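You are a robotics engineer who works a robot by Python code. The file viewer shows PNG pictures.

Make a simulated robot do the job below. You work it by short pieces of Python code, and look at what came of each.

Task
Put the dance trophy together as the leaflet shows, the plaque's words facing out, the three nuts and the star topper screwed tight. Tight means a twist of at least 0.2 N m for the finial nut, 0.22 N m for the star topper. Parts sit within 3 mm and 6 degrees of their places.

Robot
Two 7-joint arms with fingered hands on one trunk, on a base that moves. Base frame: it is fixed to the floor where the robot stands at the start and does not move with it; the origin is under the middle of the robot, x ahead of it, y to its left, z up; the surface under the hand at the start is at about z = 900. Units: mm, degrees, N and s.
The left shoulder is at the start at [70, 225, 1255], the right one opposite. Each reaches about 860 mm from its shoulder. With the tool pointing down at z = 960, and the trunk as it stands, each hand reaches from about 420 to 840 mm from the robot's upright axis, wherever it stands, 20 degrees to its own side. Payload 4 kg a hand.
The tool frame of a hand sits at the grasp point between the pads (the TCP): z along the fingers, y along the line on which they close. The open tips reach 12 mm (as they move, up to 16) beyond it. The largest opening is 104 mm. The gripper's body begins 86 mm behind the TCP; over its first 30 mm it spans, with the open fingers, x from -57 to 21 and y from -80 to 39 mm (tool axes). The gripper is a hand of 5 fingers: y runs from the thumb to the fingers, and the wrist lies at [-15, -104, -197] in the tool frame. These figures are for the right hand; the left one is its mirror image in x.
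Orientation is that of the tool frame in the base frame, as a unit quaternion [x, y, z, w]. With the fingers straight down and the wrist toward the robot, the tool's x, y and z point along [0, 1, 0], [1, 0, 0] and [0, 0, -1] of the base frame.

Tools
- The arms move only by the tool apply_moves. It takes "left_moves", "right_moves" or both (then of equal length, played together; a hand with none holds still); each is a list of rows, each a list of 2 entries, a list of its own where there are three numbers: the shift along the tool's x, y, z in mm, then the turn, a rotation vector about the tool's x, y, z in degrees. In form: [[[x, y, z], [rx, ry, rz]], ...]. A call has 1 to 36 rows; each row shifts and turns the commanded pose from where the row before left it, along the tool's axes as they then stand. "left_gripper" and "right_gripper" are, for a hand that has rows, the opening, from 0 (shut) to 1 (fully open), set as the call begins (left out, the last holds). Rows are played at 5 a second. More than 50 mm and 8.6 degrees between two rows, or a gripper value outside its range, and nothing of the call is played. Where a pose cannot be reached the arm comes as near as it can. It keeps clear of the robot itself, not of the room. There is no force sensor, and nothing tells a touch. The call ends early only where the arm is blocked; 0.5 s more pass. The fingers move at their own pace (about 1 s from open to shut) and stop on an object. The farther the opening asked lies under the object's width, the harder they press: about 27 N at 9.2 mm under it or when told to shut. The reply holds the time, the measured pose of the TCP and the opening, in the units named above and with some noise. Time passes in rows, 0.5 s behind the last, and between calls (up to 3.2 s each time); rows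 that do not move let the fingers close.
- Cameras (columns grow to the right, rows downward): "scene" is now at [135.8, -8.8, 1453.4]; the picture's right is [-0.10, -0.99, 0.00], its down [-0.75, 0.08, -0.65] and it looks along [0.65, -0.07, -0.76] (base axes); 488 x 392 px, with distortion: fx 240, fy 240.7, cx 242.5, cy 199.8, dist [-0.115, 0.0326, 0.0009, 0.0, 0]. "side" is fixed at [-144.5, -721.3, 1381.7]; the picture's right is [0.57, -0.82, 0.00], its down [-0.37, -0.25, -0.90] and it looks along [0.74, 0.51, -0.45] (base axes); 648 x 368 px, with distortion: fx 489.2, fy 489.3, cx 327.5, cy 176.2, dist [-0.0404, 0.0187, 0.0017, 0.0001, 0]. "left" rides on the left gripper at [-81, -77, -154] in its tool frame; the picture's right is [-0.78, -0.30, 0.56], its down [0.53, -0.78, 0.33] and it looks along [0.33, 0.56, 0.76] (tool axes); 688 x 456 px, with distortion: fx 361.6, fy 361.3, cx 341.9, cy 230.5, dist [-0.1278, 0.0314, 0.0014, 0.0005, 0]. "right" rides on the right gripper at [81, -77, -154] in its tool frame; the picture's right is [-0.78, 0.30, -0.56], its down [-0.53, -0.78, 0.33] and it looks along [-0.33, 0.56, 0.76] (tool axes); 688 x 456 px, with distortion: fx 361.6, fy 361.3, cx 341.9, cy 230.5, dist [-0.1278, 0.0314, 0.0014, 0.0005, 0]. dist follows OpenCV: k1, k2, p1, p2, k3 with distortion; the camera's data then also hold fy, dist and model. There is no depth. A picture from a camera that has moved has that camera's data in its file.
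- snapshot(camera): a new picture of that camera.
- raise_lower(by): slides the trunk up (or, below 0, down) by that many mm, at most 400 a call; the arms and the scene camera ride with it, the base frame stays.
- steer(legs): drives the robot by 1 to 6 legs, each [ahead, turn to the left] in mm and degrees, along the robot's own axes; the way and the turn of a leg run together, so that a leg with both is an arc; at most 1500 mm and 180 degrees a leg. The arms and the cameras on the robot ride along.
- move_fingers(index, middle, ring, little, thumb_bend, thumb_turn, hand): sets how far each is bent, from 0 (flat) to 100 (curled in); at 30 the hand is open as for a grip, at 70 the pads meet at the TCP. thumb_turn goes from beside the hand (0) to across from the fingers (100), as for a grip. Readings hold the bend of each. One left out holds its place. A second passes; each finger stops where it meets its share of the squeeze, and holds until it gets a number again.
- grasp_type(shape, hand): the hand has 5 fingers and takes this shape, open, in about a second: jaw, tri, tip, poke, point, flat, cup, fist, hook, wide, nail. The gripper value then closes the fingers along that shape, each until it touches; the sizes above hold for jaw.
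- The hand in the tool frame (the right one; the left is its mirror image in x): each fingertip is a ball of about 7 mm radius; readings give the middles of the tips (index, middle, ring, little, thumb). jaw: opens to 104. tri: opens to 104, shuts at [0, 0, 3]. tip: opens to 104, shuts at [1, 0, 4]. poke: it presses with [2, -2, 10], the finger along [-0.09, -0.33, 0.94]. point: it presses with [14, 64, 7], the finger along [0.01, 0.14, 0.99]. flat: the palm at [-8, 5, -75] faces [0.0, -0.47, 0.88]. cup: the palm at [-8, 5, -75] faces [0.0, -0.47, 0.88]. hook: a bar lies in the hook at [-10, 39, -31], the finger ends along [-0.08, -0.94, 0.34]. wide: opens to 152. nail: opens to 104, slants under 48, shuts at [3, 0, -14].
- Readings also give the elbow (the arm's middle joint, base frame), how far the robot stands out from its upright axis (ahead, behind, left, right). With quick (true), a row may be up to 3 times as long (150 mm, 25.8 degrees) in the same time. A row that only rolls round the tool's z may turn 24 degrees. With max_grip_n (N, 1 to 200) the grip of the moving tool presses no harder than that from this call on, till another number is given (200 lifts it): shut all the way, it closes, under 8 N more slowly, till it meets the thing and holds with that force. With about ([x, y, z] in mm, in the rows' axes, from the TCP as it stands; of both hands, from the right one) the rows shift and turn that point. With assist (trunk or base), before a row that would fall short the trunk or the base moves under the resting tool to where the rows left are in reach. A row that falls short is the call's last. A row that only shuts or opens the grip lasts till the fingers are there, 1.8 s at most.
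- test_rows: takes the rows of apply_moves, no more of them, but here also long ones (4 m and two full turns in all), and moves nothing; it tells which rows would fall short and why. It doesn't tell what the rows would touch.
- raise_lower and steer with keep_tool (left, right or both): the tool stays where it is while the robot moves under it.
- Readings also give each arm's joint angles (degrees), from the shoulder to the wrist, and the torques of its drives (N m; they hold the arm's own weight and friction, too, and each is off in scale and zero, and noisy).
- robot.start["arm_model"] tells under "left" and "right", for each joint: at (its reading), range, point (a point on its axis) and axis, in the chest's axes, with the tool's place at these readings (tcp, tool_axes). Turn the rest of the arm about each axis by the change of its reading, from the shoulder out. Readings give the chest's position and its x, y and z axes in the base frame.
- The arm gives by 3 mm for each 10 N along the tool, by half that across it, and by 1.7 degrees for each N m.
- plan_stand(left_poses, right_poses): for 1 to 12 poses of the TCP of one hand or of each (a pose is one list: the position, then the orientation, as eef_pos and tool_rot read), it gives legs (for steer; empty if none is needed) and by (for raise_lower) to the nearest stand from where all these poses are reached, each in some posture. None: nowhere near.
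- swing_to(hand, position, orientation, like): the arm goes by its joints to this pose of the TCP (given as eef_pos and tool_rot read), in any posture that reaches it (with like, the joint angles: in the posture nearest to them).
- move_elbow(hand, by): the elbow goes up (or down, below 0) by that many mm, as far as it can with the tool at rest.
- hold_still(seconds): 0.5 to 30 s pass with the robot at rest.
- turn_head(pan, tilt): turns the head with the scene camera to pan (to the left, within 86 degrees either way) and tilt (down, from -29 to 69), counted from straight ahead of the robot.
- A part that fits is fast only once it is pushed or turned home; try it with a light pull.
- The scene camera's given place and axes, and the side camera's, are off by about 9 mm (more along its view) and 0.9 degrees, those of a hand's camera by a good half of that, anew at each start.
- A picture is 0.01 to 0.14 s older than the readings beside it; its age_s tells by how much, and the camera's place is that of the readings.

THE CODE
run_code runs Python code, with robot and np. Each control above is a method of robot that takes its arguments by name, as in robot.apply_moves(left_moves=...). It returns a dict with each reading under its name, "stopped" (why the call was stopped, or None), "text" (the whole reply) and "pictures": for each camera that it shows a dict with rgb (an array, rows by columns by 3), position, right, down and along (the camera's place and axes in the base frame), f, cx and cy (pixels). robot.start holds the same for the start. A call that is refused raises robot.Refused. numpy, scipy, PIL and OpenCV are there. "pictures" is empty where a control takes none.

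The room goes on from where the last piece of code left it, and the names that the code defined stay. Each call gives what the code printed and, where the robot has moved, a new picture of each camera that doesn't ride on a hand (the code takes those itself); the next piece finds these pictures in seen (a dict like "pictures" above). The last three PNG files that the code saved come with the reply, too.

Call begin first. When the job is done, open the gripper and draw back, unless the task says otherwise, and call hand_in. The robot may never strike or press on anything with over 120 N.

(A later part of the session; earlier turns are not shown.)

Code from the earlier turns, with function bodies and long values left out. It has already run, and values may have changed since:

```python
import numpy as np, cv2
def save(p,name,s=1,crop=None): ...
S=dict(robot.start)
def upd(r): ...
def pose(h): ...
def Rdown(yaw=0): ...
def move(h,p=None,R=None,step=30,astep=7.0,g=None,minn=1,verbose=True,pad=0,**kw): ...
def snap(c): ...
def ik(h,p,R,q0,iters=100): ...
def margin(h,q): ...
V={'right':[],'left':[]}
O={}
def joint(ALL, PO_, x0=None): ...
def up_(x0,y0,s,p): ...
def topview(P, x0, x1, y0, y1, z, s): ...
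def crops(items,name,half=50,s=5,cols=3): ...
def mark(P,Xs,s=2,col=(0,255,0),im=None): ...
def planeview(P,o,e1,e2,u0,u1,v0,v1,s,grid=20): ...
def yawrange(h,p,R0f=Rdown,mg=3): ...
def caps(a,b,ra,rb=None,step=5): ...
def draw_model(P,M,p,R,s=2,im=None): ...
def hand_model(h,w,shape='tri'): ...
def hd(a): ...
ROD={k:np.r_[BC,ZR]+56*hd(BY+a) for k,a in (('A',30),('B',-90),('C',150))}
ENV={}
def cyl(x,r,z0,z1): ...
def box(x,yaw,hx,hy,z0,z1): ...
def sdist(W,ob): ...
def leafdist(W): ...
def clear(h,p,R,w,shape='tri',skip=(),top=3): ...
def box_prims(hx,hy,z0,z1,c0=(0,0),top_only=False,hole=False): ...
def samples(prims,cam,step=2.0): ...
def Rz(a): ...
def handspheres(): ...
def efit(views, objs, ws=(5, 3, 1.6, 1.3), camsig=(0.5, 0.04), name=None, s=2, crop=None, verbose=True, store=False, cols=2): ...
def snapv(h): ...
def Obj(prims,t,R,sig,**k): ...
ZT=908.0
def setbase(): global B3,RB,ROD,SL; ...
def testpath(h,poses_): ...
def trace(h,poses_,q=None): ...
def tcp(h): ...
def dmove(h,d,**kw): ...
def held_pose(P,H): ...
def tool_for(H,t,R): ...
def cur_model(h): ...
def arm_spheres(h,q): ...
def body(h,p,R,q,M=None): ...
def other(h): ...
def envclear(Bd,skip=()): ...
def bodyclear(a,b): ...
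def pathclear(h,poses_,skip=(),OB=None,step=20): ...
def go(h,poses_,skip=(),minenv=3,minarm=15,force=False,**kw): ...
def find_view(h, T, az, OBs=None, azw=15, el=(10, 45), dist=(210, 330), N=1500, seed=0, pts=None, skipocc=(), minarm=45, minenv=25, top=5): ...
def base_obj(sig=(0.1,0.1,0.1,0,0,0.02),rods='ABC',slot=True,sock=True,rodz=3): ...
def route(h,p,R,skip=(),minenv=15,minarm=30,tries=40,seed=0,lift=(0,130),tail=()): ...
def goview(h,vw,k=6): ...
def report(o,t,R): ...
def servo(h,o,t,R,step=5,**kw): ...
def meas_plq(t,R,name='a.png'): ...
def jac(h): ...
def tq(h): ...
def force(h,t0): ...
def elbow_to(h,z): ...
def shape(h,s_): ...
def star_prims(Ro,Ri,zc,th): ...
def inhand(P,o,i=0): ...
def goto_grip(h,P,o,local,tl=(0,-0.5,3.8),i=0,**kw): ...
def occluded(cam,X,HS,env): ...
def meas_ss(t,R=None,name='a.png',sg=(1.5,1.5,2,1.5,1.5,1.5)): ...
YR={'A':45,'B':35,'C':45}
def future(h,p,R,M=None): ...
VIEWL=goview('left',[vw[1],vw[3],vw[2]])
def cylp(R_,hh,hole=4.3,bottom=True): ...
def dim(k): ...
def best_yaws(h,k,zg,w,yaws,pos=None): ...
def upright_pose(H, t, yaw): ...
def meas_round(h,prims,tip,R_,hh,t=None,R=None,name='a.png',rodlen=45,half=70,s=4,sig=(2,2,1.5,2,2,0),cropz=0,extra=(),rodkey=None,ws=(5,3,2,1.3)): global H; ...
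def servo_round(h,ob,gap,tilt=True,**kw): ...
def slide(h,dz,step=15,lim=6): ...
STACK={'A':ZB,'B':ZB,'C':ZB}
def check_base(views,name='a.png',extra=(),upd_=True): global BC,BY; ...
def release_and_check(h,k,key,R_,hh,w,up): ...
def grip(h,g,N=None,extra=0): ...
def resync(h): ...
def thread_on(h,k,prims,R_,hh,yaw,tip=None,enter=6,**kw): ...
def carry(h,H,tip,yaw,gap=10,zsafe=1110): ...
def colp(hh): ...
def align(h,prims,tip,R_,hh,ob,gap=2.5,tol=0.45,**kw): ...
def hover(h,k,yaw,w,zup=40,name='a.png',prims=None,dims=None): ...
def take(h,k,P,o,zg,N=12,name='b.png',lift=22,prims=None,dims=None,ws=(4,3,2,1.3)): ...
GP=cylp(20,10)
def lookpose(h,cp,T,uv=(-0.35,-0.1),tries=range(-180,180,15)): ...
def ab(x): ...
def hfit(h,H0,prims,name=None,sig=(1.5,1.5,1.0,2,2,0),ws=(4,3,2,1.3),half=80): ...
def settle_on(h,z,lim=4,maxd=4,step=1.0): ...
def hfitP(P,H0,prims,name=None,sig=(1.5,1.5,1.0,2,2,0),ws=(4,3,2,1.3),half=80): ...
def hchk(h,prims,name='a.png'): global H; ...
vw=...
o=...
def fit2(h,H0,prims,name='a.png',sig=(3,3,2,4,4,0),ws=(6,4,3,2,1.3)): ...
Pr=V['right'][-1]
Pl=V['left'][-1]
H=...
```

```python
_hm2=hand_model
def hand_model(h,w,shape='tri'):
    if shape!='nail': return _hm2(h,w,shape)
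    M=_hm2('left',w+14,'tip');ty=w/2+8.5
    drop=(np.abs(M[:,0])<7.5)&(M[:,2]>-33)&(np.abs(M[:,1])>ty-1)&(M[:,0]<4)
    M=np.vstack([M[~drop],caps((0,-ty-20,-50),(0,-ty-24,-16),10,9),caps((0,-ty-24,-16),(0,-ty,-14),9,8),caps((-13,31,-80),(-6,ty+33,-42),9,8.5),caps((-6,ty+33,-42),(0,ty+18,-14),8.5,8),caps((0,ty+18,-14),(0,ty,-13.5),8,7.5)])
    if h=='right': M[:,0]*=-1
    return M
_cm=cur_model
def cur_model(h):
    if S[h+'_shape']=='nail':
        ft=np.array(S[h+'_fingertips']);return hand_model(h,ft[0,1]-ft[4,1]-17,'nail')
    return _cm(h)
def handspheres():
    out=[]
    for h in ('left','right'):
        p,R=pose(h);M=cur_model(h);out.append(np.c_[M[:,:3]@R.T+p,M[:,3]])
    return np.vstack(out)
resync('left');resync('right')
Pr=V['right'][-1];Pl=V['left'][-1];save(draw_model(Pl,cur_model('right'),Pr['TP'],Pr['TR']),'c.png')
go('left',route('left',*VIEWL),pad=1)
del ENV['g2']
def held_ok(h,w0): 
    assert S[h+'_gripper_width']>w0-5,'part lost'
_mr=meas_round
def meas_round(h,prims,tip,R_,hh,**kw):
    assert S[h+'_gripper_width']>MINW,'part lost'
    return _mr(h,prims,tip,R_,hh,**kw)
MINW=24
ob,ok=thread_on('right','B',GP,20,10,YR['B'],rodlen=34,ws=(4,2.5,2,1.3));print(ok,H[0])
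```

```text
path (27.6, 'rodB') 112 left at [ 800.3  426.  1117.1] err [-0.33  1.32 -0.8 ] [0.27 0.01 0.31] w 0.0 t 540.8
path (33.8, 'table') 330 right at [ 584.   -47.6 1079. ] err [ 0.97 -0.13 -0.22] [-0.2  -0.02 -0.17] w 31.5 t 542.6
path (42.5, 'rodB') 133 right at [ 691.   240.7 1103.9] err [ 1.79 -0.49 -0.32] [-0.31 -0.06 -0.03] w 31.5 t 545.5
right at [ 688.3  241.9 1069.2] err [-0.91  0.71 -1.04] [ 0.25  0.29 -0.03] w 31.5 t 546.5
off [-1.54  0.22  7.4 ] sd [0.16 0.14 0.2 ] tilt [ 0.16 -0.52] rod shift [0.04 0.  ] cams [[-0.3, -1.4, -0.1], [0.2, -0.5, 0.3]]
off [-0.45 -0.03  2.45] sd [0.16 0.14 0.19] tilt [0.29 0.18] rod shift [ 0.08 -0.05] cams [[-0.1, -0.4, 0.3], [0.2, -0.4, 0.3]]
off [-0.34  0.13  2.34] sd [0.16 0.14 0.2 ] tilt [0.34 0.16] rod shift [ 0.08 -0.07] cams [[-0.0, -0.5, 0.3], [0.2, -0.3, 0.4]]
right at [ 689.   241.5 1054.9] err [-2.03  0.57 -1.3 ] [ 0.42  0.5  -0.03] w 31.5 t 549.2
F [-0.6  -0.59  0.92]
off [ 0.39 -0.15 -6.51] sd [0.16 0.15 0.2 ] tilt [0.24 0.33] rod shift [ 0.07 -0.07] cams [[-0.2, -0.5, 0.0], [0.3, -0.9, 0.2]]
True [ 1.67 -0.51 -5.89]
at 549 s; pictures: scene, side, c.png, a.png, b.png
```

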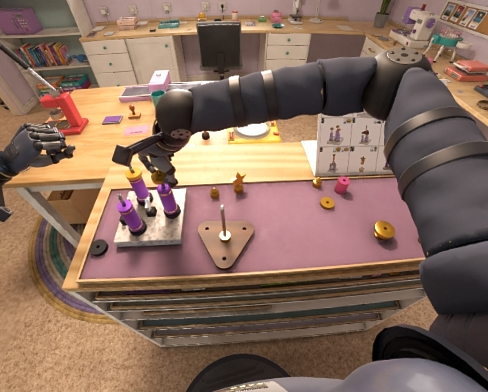

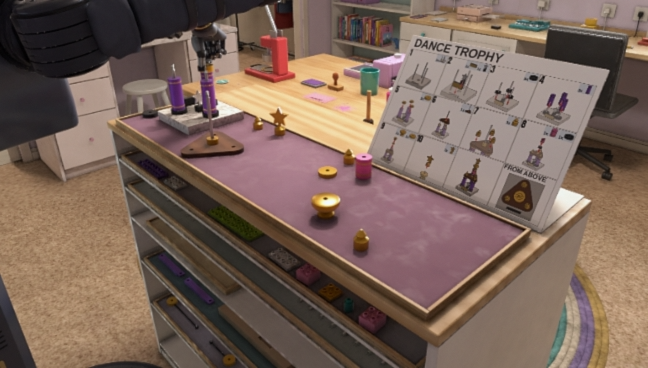

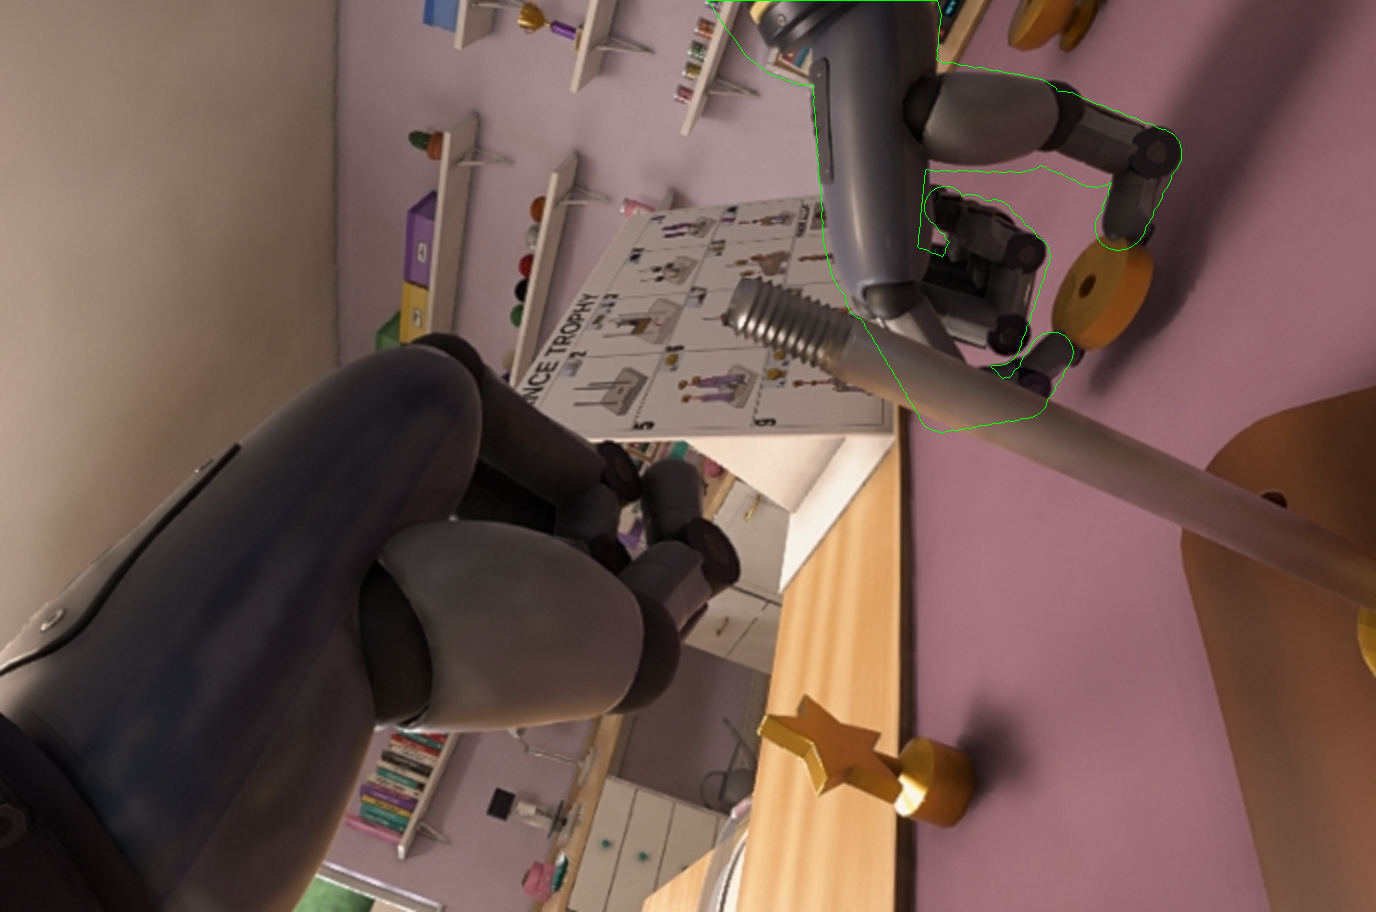

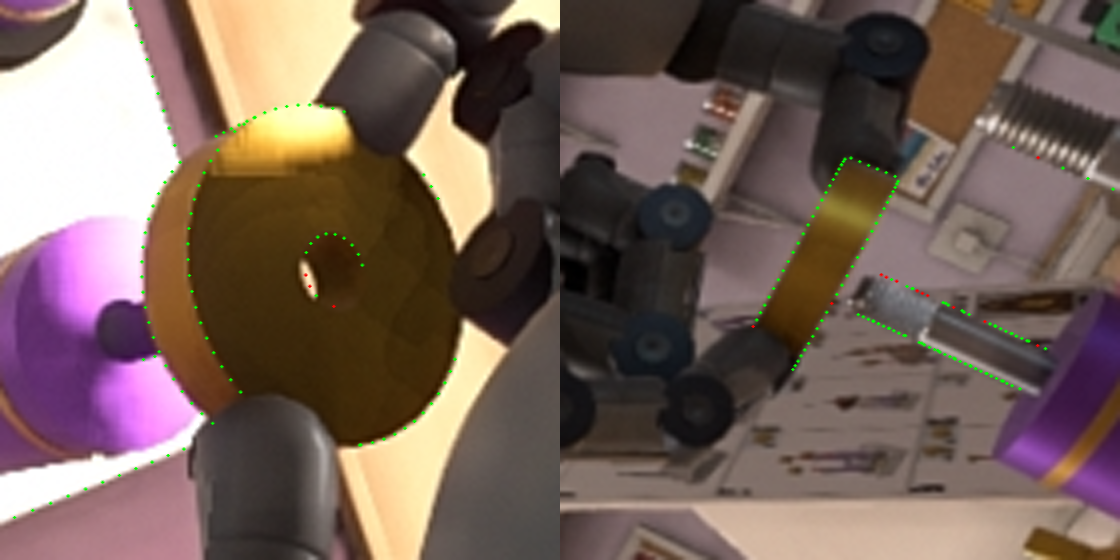

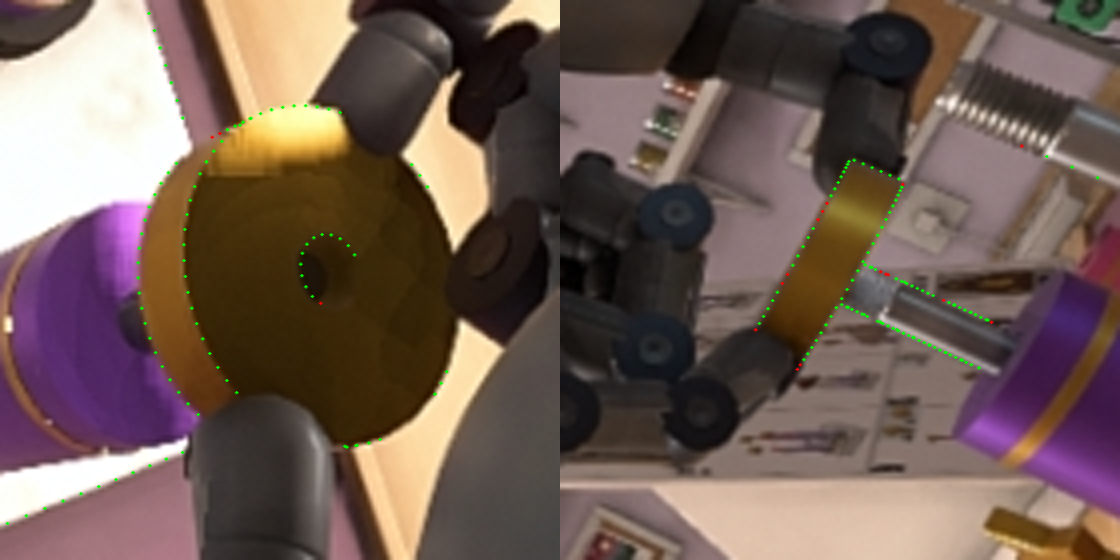

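```python
print(S['right_elbow'],S['right_joint angles'])
if slide('right',ob['t'][2]-1044,step=9):
    o=release_and_check('right','B','gB',20,10,50,55)
resync('right')
def yaws_nail(h,pos,z0,yaws,skip=()):
    for y in yaws:
        p=np.r_[pos[:2],z0-5];R=Rdown(y);q,ok=ik(h,p,R,S[h+'_joint angles'])
        print(y,min([clear(h,p+[0,0,z],R,48,'nail',skip=tuple(skip)+('table',),top=1)[0] for z in (0,30,60)],key=lambda x:x[1]),ok,round(margin(h,q).min()))
yaws_nail('right',O['g1'],ZT,(-30,0,20,40,60,75,90),['g1'])
```

```text
[519.8, -120.0, 1308.7] [100.4, 19.5, -103.0, 98.0, 68.8, -54.0, 53.4]
F [ 0.5   0.46 -1.14] err [-2.33  1.27 -1.26]
F [ 0.51  0.5  -1.25] err [-2.63 -0.13 -0.51]
right w 49.5 [1.2, 32.5, -12.0] [-8.8, -3.8, -47.2] [1.2, -32.9, -14.3] None
right at [ 687.9  241.3 1093.9] err [-3.13  0.37  0.19] [ 0.27  0.45 -0.03] w 49.5 t 554.0
base shift [ 0.31  0.16 -0.06] sd [0.4  0.35 0.06]
gB d [-0.15 -0.01  0.8   0.   -0.  ]
-30 ('n1', 10.2) True 23
0 ('n1', -2.0) True 23
20 ('pk', 7.6) True 22
40 ('pk', 14.9) True 24
60 ('n1', 14.9) True 34
75 ('n1', 16.5) True 33
90 ('pk', 13.3) True 33
at 554 s; pictures: scene, side, a.png
```

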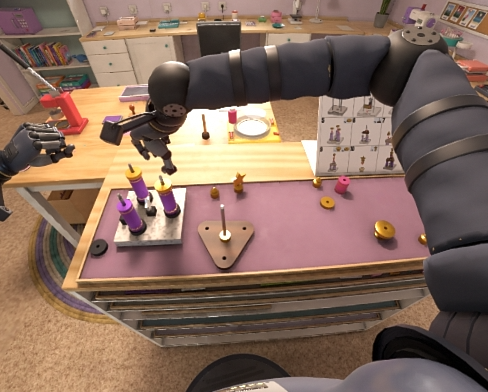

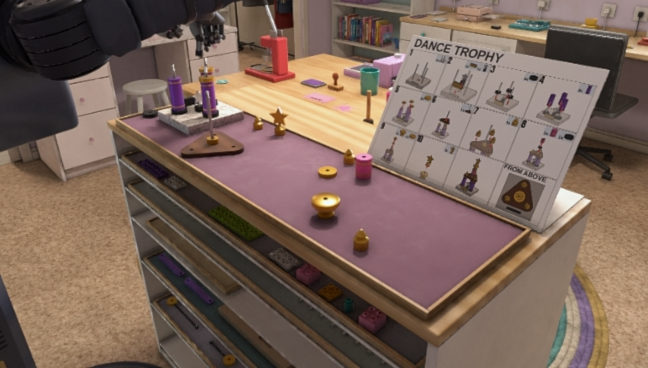

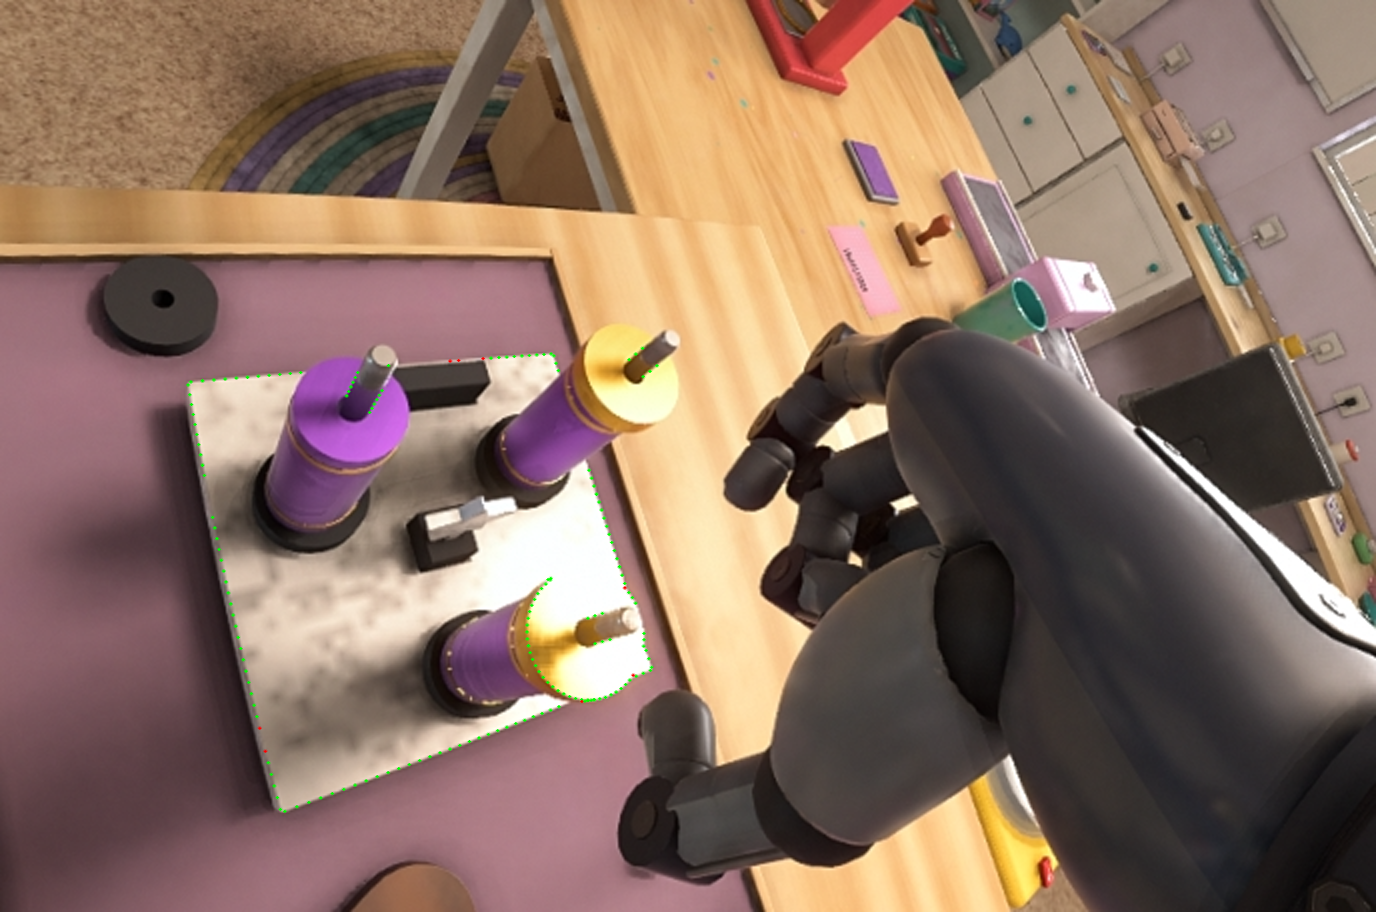

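```python
def hover_nail(h,k,yaw,z0=None,name='c.png'):
    z0=ZT if z0 is None else z0
    R=Rdown(yaw);p=np.r_[O[k][:2],z0+30]
    rt_=route(h,p+[0,0,130],R,tail=[(p,R)]);go(h,rt_,pad=1);grip(h,0.6);grip(h,0.47);resync(h);go(h,[(p,R)],pad=1,step=20)
    return look_nail(h,k,z0,name)
def look_nail(h,k,z0,name='c.png',zs=0.3):
    P=snapv(h);o=efit([P],[Obj(cylp(20,10,bottom=False),np.r_[O[k][:2],z0],np.eye(3),[3,3,zs,0,0,0],self=[k],name=k)],ws=(6,4,2,1.3),name=name,s=3,crop=(np.r_[O[k][:2],z0+10],110))
    print(S[h+'_fingertips'][0],S[h+'_fingertips'][4]);return P,o[0]
def take_nail(h,k,P,o,name='b.png'):
    global H
    ft=np.array(S[h+'_fingertips']);mid=(ft[0]+ft[4])/2
    goto_grip(h,P,o,[0,0,0],tl=(mid[0]*1.2,mid[1],-3.3),step=6,pad=1)
    t0=tq(h)
    for i in range(5):
        z=snapv(h)['TP'][2]-o['t'][2];F=force(h,t0);print('z',round(z,2),F)
        if z<-5.3 or F[2]<-2.5: break
        dmove(h,[0,0,-min(1.5,z+6.0)],pad=1,verbose=False)
    grip(h,0,5);upd(robot.hold_still(seconds=1.0));dmove(h,[0,0,14],step=4,pad=1);ENV.pop(k,None)
    ft=np.array(S[h+'_fingertips']);mid=(ft[0]+ft[4])/2
    P=snapv(h);H=hfitP(P,(np.array([mid[0],mid[1]+0.5,-5.5]),np.diag([1.,-1,-1])),GP,name,sig=(2,2,1,3,3,0),ws=(5,4,3,2,1.3));return H
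P,o=hover_nail('right','g1',60)
assert abs(o['d'][2])<0.6 and np.linalg.norm(o['d'][:2])<4
H=take_nail('right','g1',P,o)
```

```text
path (35.7, 'rodB') 142 right at [ 619.8 -185.  1068.5] err [2.16 0.74 0.5 ] [-0.2 -0.3  0.2] w 49.5 t 558.1
right w 62.0 [0.4, 37.9, -3.5] [-8.8, -3.8, -47.2] [-0.1, -38.7, -5.0] None
right w 49.1 [0.7, 31.5, -13.4] [-8.9, -3.9, -48.1] [0.6, -30.7, -13.6] None
path (27.3, 'g1') 355 right at [ 617.4 -186.2  936.1] err [-0.24 -0.46 -1.9 ] [ 0.08 -0.14 -0.02] w 49.3 t 562.1
cams [[-0.02, 0.02, -0.35]]
g1 t [ 618.22 -186.42  908.13] d [ 0.58 -0.68  0.13  0.   -0.    0.  ] sd [0.54 0.52 0.27 0.   0.   0.  ] inl [(0, 82, 83)]
[0.1, 32.1, -13.5] [0.6, -32.2, -14.2]
shift [  0.52  -0.16 -31.34]
right at [ 618.3 -187.6  905.6] err [ 0.14 -1.7  -1.06] [ 0.08 -0.14 -0.02] w 49.3 t 563.7
z -2.5 [0. 0. 0.]
z -5.16 [-0.32 -0.18  0.21]
z -5.05 [-0.83 -0.66  1.45]
z -4.79 [-0.36 -0.33 -0.83]
z -4.88 [-0.29 -0.26 -2.08]
right w 38.7 [1.5, 24.9, -14.4] [-8.4, -3.6, -46.8] [1.5, -25.5, -15.0] None
  settled w 34.2 [1.7, 22.3, -15.7] [-8.8, -2.5, -52.9] [2.0, -24.7, -16.0]
right at [ 619.  -187.1  913.4] err [ 0.84 -1.2  -1.64] [-0.06 -0.22 -0.02] w 32.7 t 570.1
t 570.1 H [ 0.33 -0.16 -6.68] tilt [-0.33  1.  ] bottom z 12.74
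at 570 s; pictures: scene, side, c.png, b.png
```

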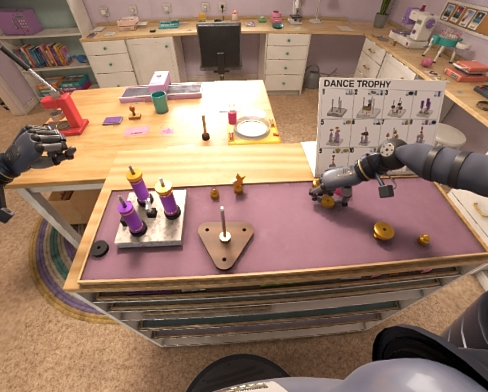

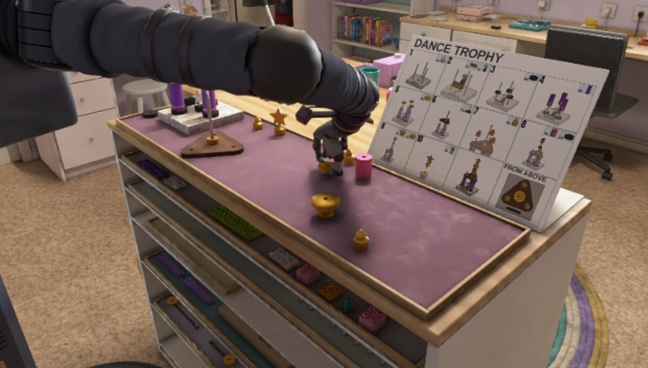

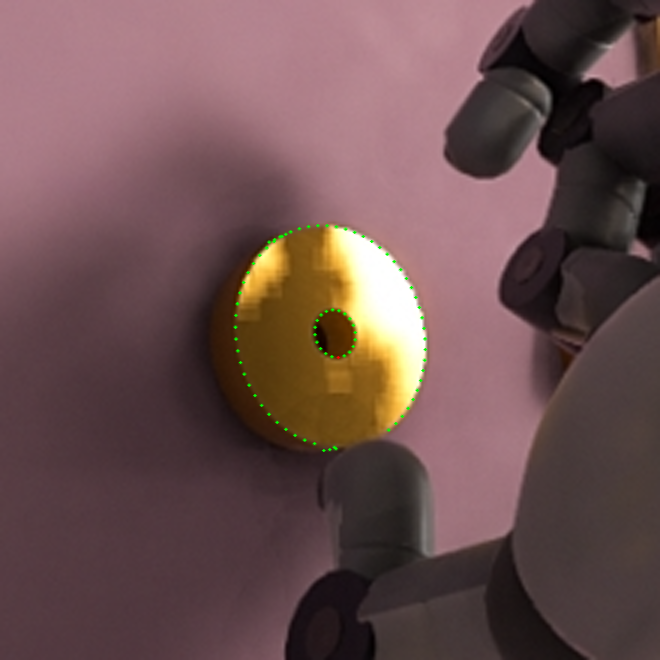

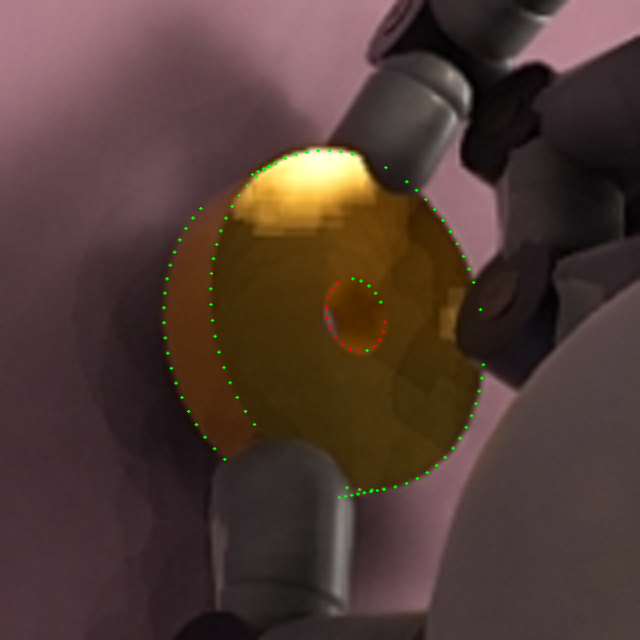

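```python
def shake(h,a=12):
    global H
    rows=[[[a,0,0],[0,0,0]],[[-a,0,0],[0,0,0]],[[0,0,-a],[0,0,0]],[[0,0,a],[0,0,0]]]*2
    H0=H;upd(robot.apply_moves(**{h+'_moves':rows}));H=hchk(h,GP,'c.png')
    assert abs(H[0][2]-H0[0][2])<1.0 and np.degrees(np.linalg.norm(H[1][:2,2]-H0[1][:2,2]))<3
shake('right',8)
ob,ok=thread_on('right','C',GP,20,10,YR['C'],rodlen=34,ws=(4,2.5,2,1.3));print(ok,H[0])
if ok and slide('right',ob['t'][2]-1044,step=9):
    o=release_and_check('right','C','gC',20,10,50,55)
```

```text
t 572.3 H [ 0.34 -0.18 -6.74] tilt [-0.24  1.14] bottom z 13.18
   w 32.7
path (32.9, 'table') 330 right at [ 619.4 -186.8 1078.4] err [ 1.   -0.52  0.14] [ 0.17  0.18 -0.07] w 32.7 t 574.2
path (36.8, 'rodB') 73 right at [ 659.6  334.5 1104.3] err [ 1.74 -0.02  1.04] [0.4  0.17 0.08] w 32.7 t 578.4
right at [ 655.9  332.8 1068.5] err [-1.96 -1.72 -0.76] [-0.18  0.28  0.08] w 32.7 t 579.5
off [-1.07 -1.1   6.51] sd [0.15 0.15 0.24] tilt [0.09 0.12] rod shift [-0.03  0.16] cams [[-0.3, -0.3, -0.5], [0.3, -0.3, -0.2]]
off [0.26 0.3  1.86] sd [0.15 0.16 0.23] tilt [-0.32  0.19] rod shift [-0.02  0.13] cams [[0.2, -0.3, 0.4], [0.3, -0.6, -0.3]]
right at [ 658.4  334.8 1055.2] err [-0.54 -0.84 -1.7 ] [-0.47 -0.04 -0.39] w 32.7 t 581.5
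F [ 0.34  0.65 -1.4 ]
off [ 0.98  0.76 -6.01] sd [0.16 0.17 0.23] tilt [-0.24  0.19] rod shift [-0.07 -0.02] cams [[-0.5, -0.1, 0.3], [0.3, -0.5, -0.3]]
True [ 0.02 -0.09 -6.42]
F [ 0.48  0.61 -0.38] err [ 0.06 -1.14 -2.31]
F [ 0.28  0.47 -0.18] err [-0.24 -0.34 -2.12]
right w 49.6 [1.4, 32.3, -13.9] [-9.5, -2.5, -47.3] [1.2, -31.8, -12.2] None
right at [ 658.1  334.6 1092.7] err [-0.84 -1.04 -1.22] [-0.47 -0.04 -0.39] w 49.6 t 586.4
base shift [ 0.82  0.27 -0.01] sd [0.4  0.36 0.08]
gC d [-0.07  0.31  1.82  0.    0.  ]
at 586 s; pictures: scene, side, c.png, b.png, a.png
```

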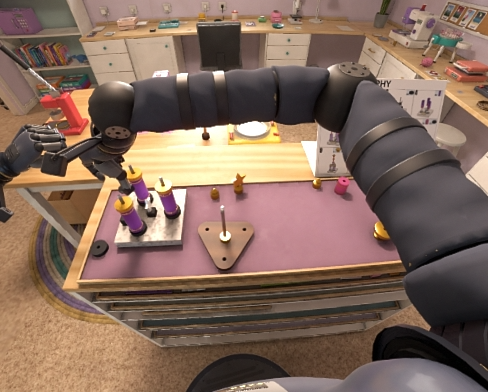

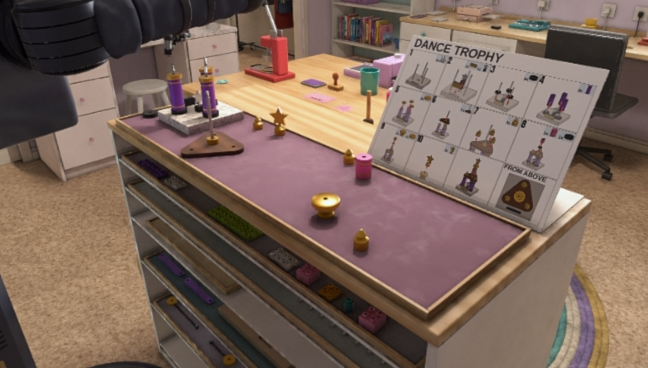

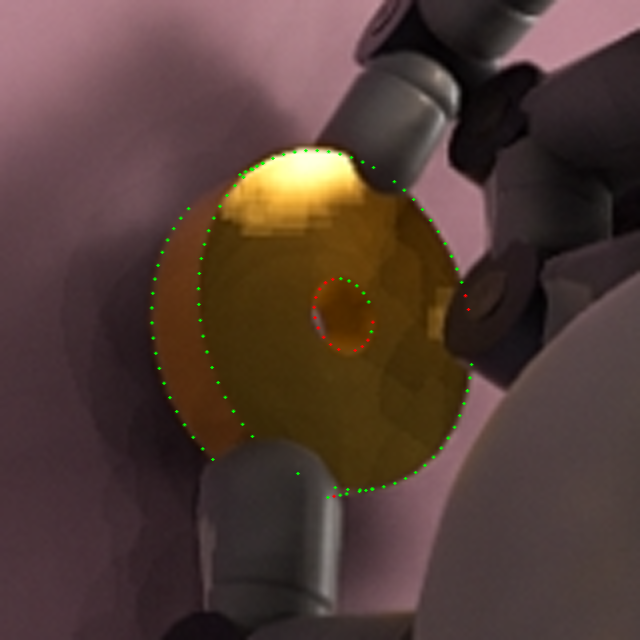

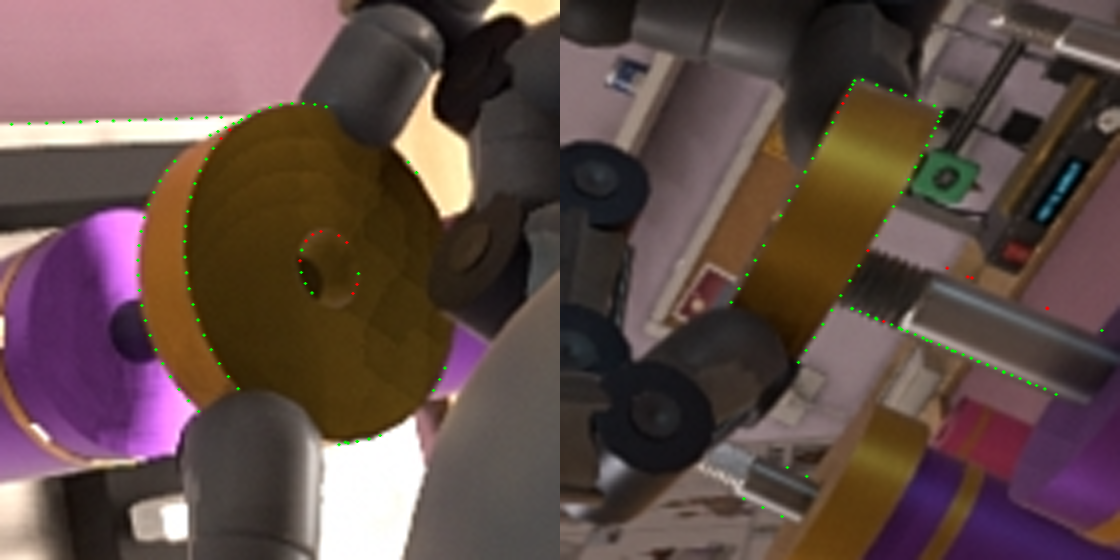

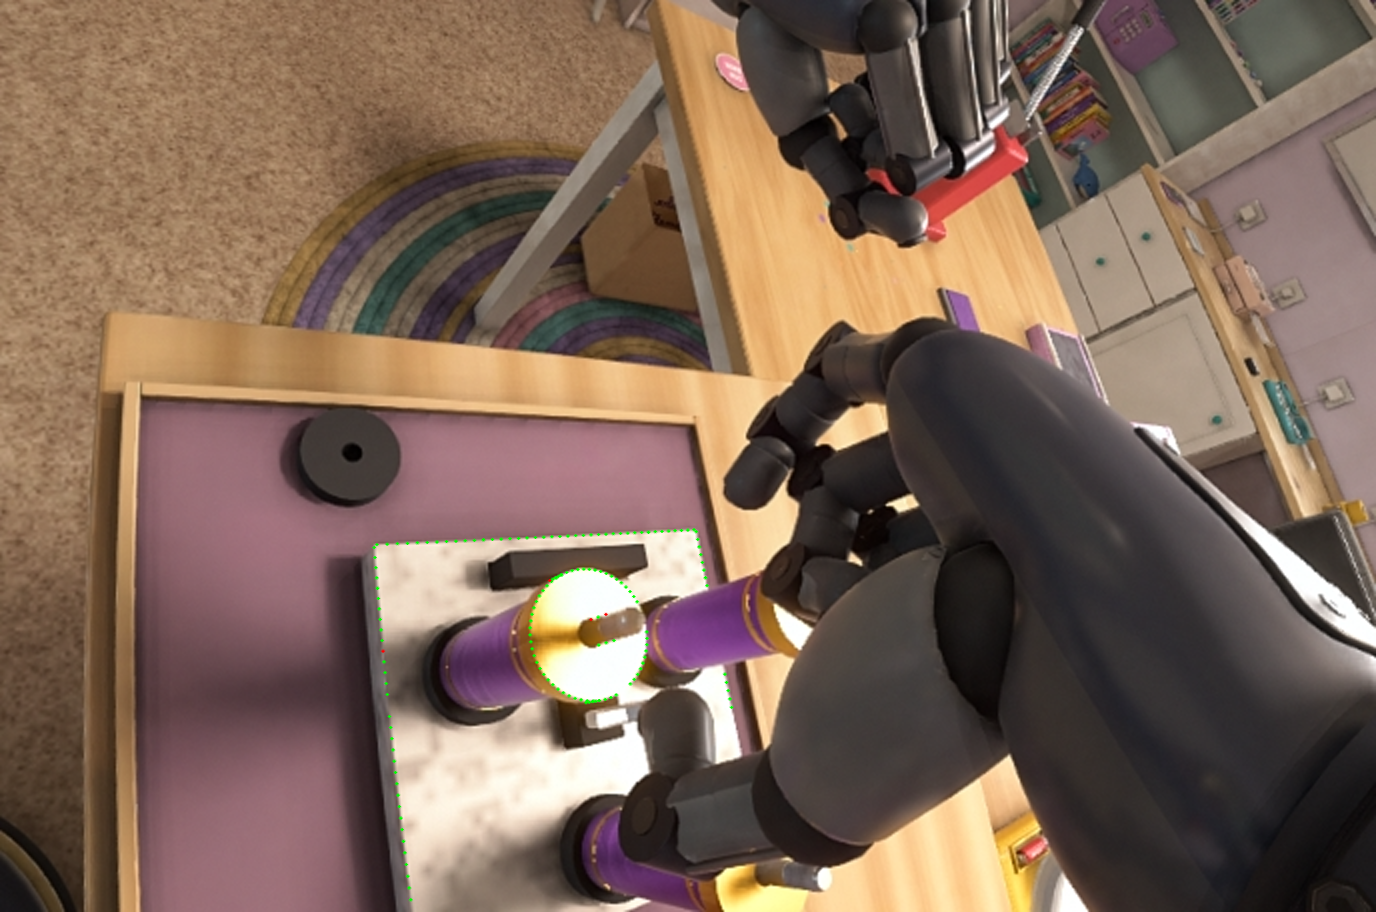

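```python
def W(a,b,z=0): return a*hd(-11.5)+b*hd(78.5)+np.array([0,0,z])
ENV['table']=[box(W(680,62),-11.5,255,558,0,ZT)]
ENV['floor']=[box([0,0],0,5000,5000,-100,0)]
ENV['cabinet']=[box(W(-680,-200),-11.5,305,1500,0,2200)]
ENV['shelf']=[box(W(300,-1620),-11.5,1500,310,0,1300)]
ENV['table2']=[box(W(1500,500),-11.5,565,700,0,800)]
_efit=efit
def efit(views,objs,**kw):
    sv={k:ENV.pop(k) for k in ('floor','cabinet','shelf','table2')}
    try: return _efit(views,objs,**kw)
    finally: ENV.update(sv)
resync('right');resync('left')
Pl=snapv('left');Pr=snapv('right')
o=efit([Pr,Pl],[base_obj(slot=False,sock=False,rods='')]+[Obj(cylp(20,10,hole=0),np.r_[ROD[k][:2],STACK[k]-10],np.eye(3),[0.5,0.5,2,1,1,0],self=['g'+k,'p'+k],name='g'+k) for k in 'ABC'],ws=(3,2,1.3),name='a.png',s=1)
go('right',route('right',[520,-260,1160],Rdown(-35)));print(S['right_elbow'],S['right_joint angles'])
resync('left');go('left',route('left',[690,170,1170],Rdown(-25)));print(S['left_elbow'],S['left_joint angles'],S['stands out'])
```

```text
cams [[-0.35, -0.68, -0.38], [0.05, 0.1, 0.13]]
base t [699.13 297.24 933.61] d [ 0.03  0.04  0.01 -0.    0.    0.  ] sd [0.09 0.09 0.1  0.   0.   0.02] inl [(0, 86, 87), (1, 26, 26)]
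gA t [ 752.14  314.28 1031.5 ] d [-0.17 -0.37  0.9  -1.5  -0.8   0.  ] sd [0.18 0.24 0.17 0.22 0.23 0.  ] inl [(0, 22, 25), (1, 78, 85)]
gB t [ 687.28  242.16 1031.  ] d [-0.33 -0.24  0.4  -0.04  0.14 -0.  ] sd [0.17 0.35 0.2  0.2  0.22 0.  ] inl [(0, 5, 5), (1, 83, 86)]
gC t [ 657.45  334.83 1030.92] d [ 0.07  0.27  0.32  0.12 -0.09  0.  ] sd [0.15 0.15 0.19 0.16 0.16 0.  ] inl [(0, 75, 81), (1, 67, 71)]
path (37.1, 'rodC') 74 right at [ 521.4 -261.8 1158.3] err [ 1.4 -1.8 -1.7] [0.2  0.36 0.18] w 49.6 t 591.1
[176.6, -358.0, 1246.2] [105.6, 98.6, -81.5, 129.8, 70.4, -93.5, 61.0]
path (74.0, 'rodA') 267 left at [ 689.1  168.2 1170.9] err [-0.9 -1.8  0.9] [-0.07 -0.32 -0.  ] w 0.0 t 595.0
[524.8, 510.7, 1269.3] [91.2, 19.0, -71.2, 97.5, 64.1, -85.9, 50.5] [602.0, 270.0, 383.0, 621.0]
at 595 s; pictures: scene, side, a.png
```

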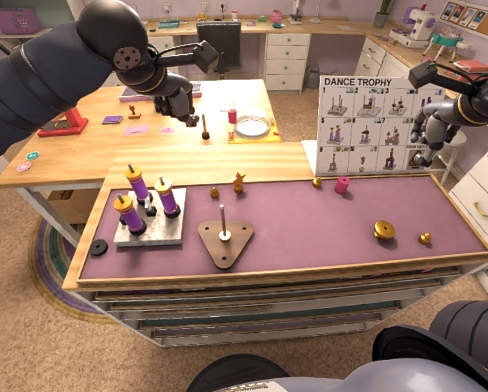

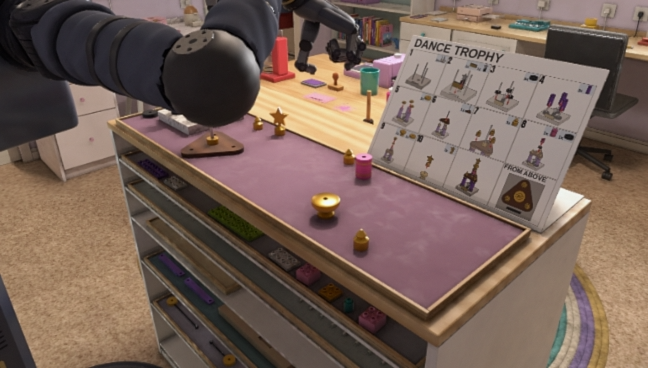

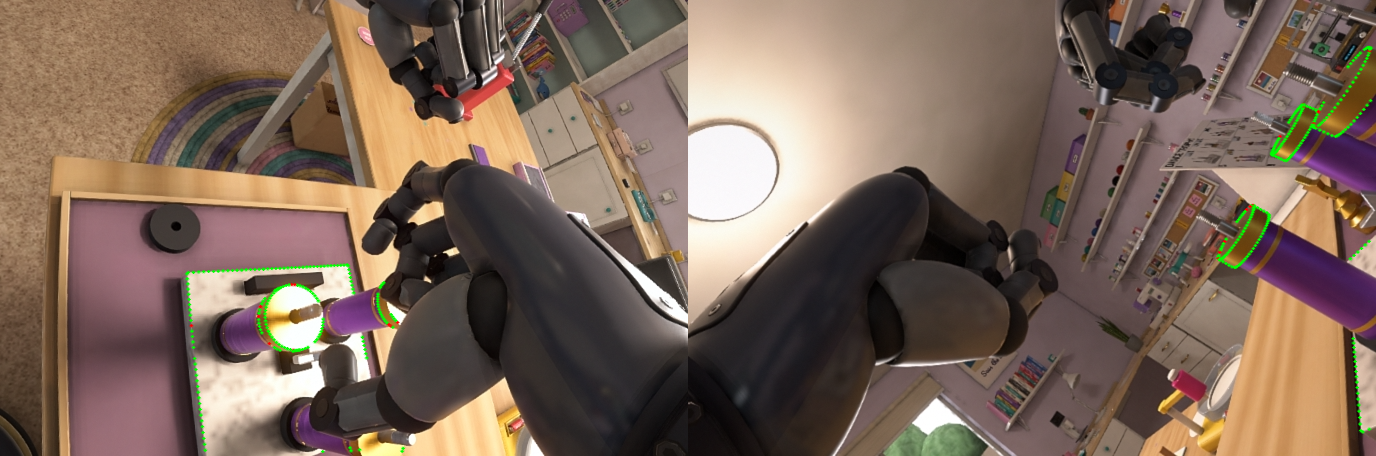

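```python
import inspect
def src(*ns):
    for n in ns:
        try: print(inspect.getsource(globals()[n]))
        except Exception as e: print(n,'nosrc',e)
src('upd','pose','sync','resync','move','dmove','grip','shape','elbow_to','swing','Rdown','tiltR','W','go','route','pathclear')
```

```text
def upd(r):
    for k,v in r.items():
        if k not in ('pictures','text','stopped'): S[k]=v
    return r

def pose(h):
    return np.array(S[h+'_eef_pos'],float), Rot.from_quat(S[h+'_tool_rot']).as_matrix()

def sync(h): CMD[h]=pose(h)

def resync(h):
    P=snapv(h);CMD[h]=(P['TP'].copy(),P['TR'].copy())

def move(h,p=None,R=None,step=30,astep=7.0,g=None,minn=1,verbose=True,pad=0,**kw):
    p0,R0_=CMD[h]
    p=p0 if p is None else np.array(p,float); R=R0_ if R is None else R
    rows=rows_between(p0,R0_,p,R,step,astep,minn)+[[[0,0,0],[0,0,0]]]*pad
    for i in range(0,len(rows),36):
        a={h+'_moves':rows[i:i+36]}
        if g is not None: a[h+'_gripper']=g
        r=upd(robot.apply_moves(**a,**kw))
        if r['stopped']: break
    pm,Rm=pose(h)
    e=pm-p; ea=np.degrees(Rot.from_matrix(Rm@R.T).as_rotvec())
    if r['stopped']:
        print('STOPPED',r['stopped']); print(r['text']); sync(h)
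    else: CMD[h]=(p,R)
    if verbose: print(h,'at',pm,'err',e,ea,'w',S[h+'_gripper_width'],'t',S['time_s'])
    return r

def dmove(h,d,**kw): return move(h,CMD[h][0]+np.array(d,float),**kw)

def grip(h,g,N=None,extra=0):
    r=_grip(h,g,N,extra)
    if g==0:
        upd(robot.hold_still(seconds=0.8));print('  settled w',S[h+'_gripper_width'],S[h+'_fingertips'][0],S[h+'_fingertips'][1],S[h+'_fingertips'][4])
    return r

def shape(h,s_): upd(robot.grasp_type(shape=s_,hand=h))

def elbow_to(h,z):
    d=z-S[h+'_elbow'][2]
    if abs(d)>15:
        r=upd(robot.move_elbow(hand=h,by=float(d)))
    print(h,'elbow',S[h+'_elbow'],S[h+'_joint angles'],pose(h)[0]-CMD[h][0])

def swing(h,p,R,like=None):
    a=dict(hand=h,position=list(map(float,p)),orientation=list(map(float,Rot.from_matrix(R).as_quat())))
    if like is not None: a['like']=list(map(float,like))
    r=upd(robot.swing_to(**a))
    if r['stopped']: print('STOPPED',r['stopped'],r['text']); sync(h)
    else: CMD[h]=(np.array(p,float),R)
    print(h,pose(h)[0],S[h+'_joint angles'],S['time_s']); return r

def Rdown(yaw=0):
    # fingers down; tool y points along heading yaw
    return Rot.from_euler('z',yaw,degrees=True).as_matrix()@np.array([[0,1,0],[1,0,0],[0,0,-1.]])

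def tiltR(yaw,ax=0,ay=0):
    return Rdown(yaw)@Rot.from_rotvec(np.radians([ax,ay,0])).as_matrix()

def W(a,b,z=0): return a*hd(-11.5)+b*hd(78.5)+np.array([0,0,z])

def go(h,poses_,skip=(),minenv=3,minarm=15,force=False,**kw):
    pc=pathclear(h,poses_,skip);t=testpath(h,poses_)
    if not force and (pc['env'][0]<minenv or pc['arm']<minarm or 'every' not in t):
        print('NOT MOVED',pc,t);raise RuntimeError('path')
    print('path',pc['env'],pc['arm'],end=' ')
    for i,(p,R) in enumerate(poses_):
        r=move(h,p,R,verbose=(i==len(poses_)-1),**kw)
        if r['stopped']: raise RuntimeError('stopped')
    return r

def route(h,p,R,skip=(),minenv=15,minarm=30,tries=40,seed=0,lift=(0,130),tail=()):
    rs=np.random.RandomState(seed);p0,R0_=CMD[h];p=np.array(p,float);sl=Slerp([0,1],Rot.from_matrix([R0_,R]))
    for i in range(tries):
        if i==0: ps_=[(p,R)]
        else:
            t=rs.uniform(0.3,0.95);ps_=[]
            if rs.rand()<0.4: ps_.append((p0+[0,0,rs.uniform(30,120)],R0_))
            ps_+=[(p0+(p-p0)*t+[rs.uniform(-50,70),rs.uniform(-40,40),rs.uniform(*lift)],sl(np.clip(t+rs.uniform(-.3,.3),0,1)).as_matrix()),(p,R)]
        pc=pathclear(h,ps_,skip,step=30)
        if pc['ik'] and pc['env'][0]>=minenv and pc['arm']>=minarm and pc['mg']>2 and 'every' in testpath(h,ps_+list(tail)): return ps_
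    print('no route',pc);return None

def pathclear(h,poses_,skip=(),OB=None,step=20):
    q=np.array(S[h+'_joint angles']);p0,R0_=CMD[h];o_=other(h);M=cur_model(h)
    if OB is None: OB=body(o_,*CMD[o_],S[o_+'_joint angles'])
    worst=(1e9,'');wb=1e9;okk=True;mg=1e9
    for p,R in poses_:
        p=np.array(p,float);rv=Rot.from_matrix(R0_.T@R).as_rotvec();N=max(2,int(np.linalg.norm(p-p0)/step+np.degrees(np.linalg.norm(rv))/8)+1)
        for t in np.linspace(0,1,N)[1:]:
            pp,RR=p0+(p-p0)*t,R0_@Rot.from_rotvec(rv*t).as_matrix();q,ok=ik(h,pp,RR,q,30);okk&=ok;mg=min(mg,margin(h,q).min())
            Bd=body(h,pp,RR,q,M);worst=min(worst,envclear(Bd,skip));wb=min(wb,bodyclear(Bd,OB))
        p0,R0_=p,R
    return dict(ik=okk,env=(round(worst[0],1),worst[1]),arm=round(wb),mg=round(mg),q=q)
at 595 s; pictures: none, as the robot has not moved
```

```python
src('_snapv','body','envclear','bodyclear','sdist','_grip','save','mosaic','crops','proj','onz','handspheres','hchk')
a=snap('scene');b=snap('side');save(a['rgb'],'a.png',2) if False else None
from PIL import Image
Image.fromarray(a['rgb']).resize((976,784),Image.LANCZOS).save('a.png');Image.fromarray(b['rgb']).resize((1296,736),Image.LANCZOS).save('b.png')
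```

```text
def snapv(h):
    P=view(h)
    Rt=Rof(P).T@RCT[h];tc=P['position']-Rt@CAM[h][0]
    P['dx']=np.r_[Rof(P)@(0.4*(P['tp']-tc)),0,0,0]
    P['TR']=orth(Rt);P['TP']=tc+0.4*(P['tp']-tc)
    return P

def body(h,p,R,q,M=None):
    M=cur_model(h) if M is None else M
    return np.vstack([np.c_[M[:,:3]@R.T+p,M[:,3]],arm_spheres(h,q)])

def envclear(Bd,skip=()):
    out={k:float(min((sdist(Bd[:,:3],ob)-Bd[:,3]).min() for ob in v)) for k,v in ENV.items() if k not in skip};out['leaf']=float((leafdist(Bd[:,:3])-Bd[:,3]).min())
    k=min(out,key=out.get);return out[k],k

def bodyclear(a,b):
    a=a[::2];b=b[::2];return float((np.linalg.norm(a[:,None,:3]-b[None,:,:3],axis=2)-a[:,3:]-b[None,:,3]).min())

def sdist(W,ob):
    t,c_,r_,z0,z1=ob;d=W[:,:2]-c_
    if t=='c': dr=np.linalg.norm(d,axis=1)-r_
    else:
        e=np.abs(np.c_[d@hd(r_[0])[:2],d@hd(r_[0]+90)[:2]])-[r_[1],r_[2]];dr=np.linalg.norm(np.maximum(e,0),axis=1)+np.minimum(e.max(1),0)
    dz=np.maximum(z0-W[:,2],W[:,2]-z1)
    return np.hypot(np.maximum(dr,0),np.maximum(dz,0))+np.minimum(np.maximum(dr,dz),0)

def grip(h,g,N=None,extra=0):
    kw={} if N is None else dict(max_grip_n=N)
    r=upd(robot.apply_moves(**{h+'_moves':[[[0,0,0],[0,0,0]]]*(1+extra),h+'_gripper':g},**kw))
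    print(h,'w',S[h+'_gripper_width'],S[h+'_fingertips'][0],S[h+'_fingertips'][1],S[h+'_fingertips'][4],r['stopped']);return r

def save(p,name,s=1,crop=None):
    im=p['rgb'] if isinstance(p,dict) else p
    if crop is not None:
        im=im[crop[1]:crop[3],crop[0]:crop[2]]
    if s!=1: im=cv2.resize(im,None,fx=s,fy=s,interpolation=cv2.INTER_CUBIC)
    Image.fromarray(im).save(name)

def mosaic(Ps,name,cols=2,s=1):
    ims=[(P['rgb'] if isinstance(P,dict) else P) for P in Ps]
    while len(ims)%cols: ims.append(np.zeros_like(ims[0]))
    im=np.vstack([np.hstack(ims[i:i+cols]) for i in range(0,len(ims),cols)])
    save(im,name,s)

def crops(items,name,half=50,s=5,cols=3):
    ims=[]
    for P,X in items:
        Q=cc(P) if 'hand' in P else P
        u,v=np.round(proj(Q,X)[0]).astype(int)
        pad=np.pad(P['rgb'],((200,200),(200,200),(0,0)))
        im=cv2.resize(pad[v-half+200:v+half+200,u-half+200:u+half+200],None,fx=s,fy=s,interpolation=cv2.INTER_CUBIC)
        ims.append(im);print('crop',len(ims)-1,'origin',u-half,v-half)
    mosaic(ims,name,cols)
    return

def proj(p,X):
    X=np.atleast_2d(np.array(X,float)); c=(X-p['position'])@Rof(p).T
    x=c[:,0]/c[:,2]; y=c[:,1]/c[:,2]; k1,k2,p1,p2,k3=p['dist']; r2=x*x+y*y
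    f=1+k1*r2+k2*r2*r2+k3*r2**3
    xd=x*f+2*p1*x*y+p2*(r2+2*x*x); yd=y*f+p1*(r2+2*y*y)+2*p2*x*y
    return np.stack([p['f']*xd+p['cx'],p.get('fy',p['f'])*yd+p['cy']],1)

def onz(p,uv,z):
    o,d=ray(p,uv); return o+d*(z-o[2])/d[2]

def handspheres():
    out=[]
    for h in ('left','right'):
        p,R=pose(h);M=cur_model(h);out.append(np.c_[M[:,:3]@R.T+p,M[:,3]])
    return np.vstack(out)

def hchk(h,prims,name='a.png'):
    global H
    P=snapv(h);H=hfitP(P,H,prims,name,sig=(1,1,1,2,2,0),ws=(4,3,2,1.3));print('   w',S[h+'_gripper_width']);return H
at 595 s; pictures: a.png, b.png
```

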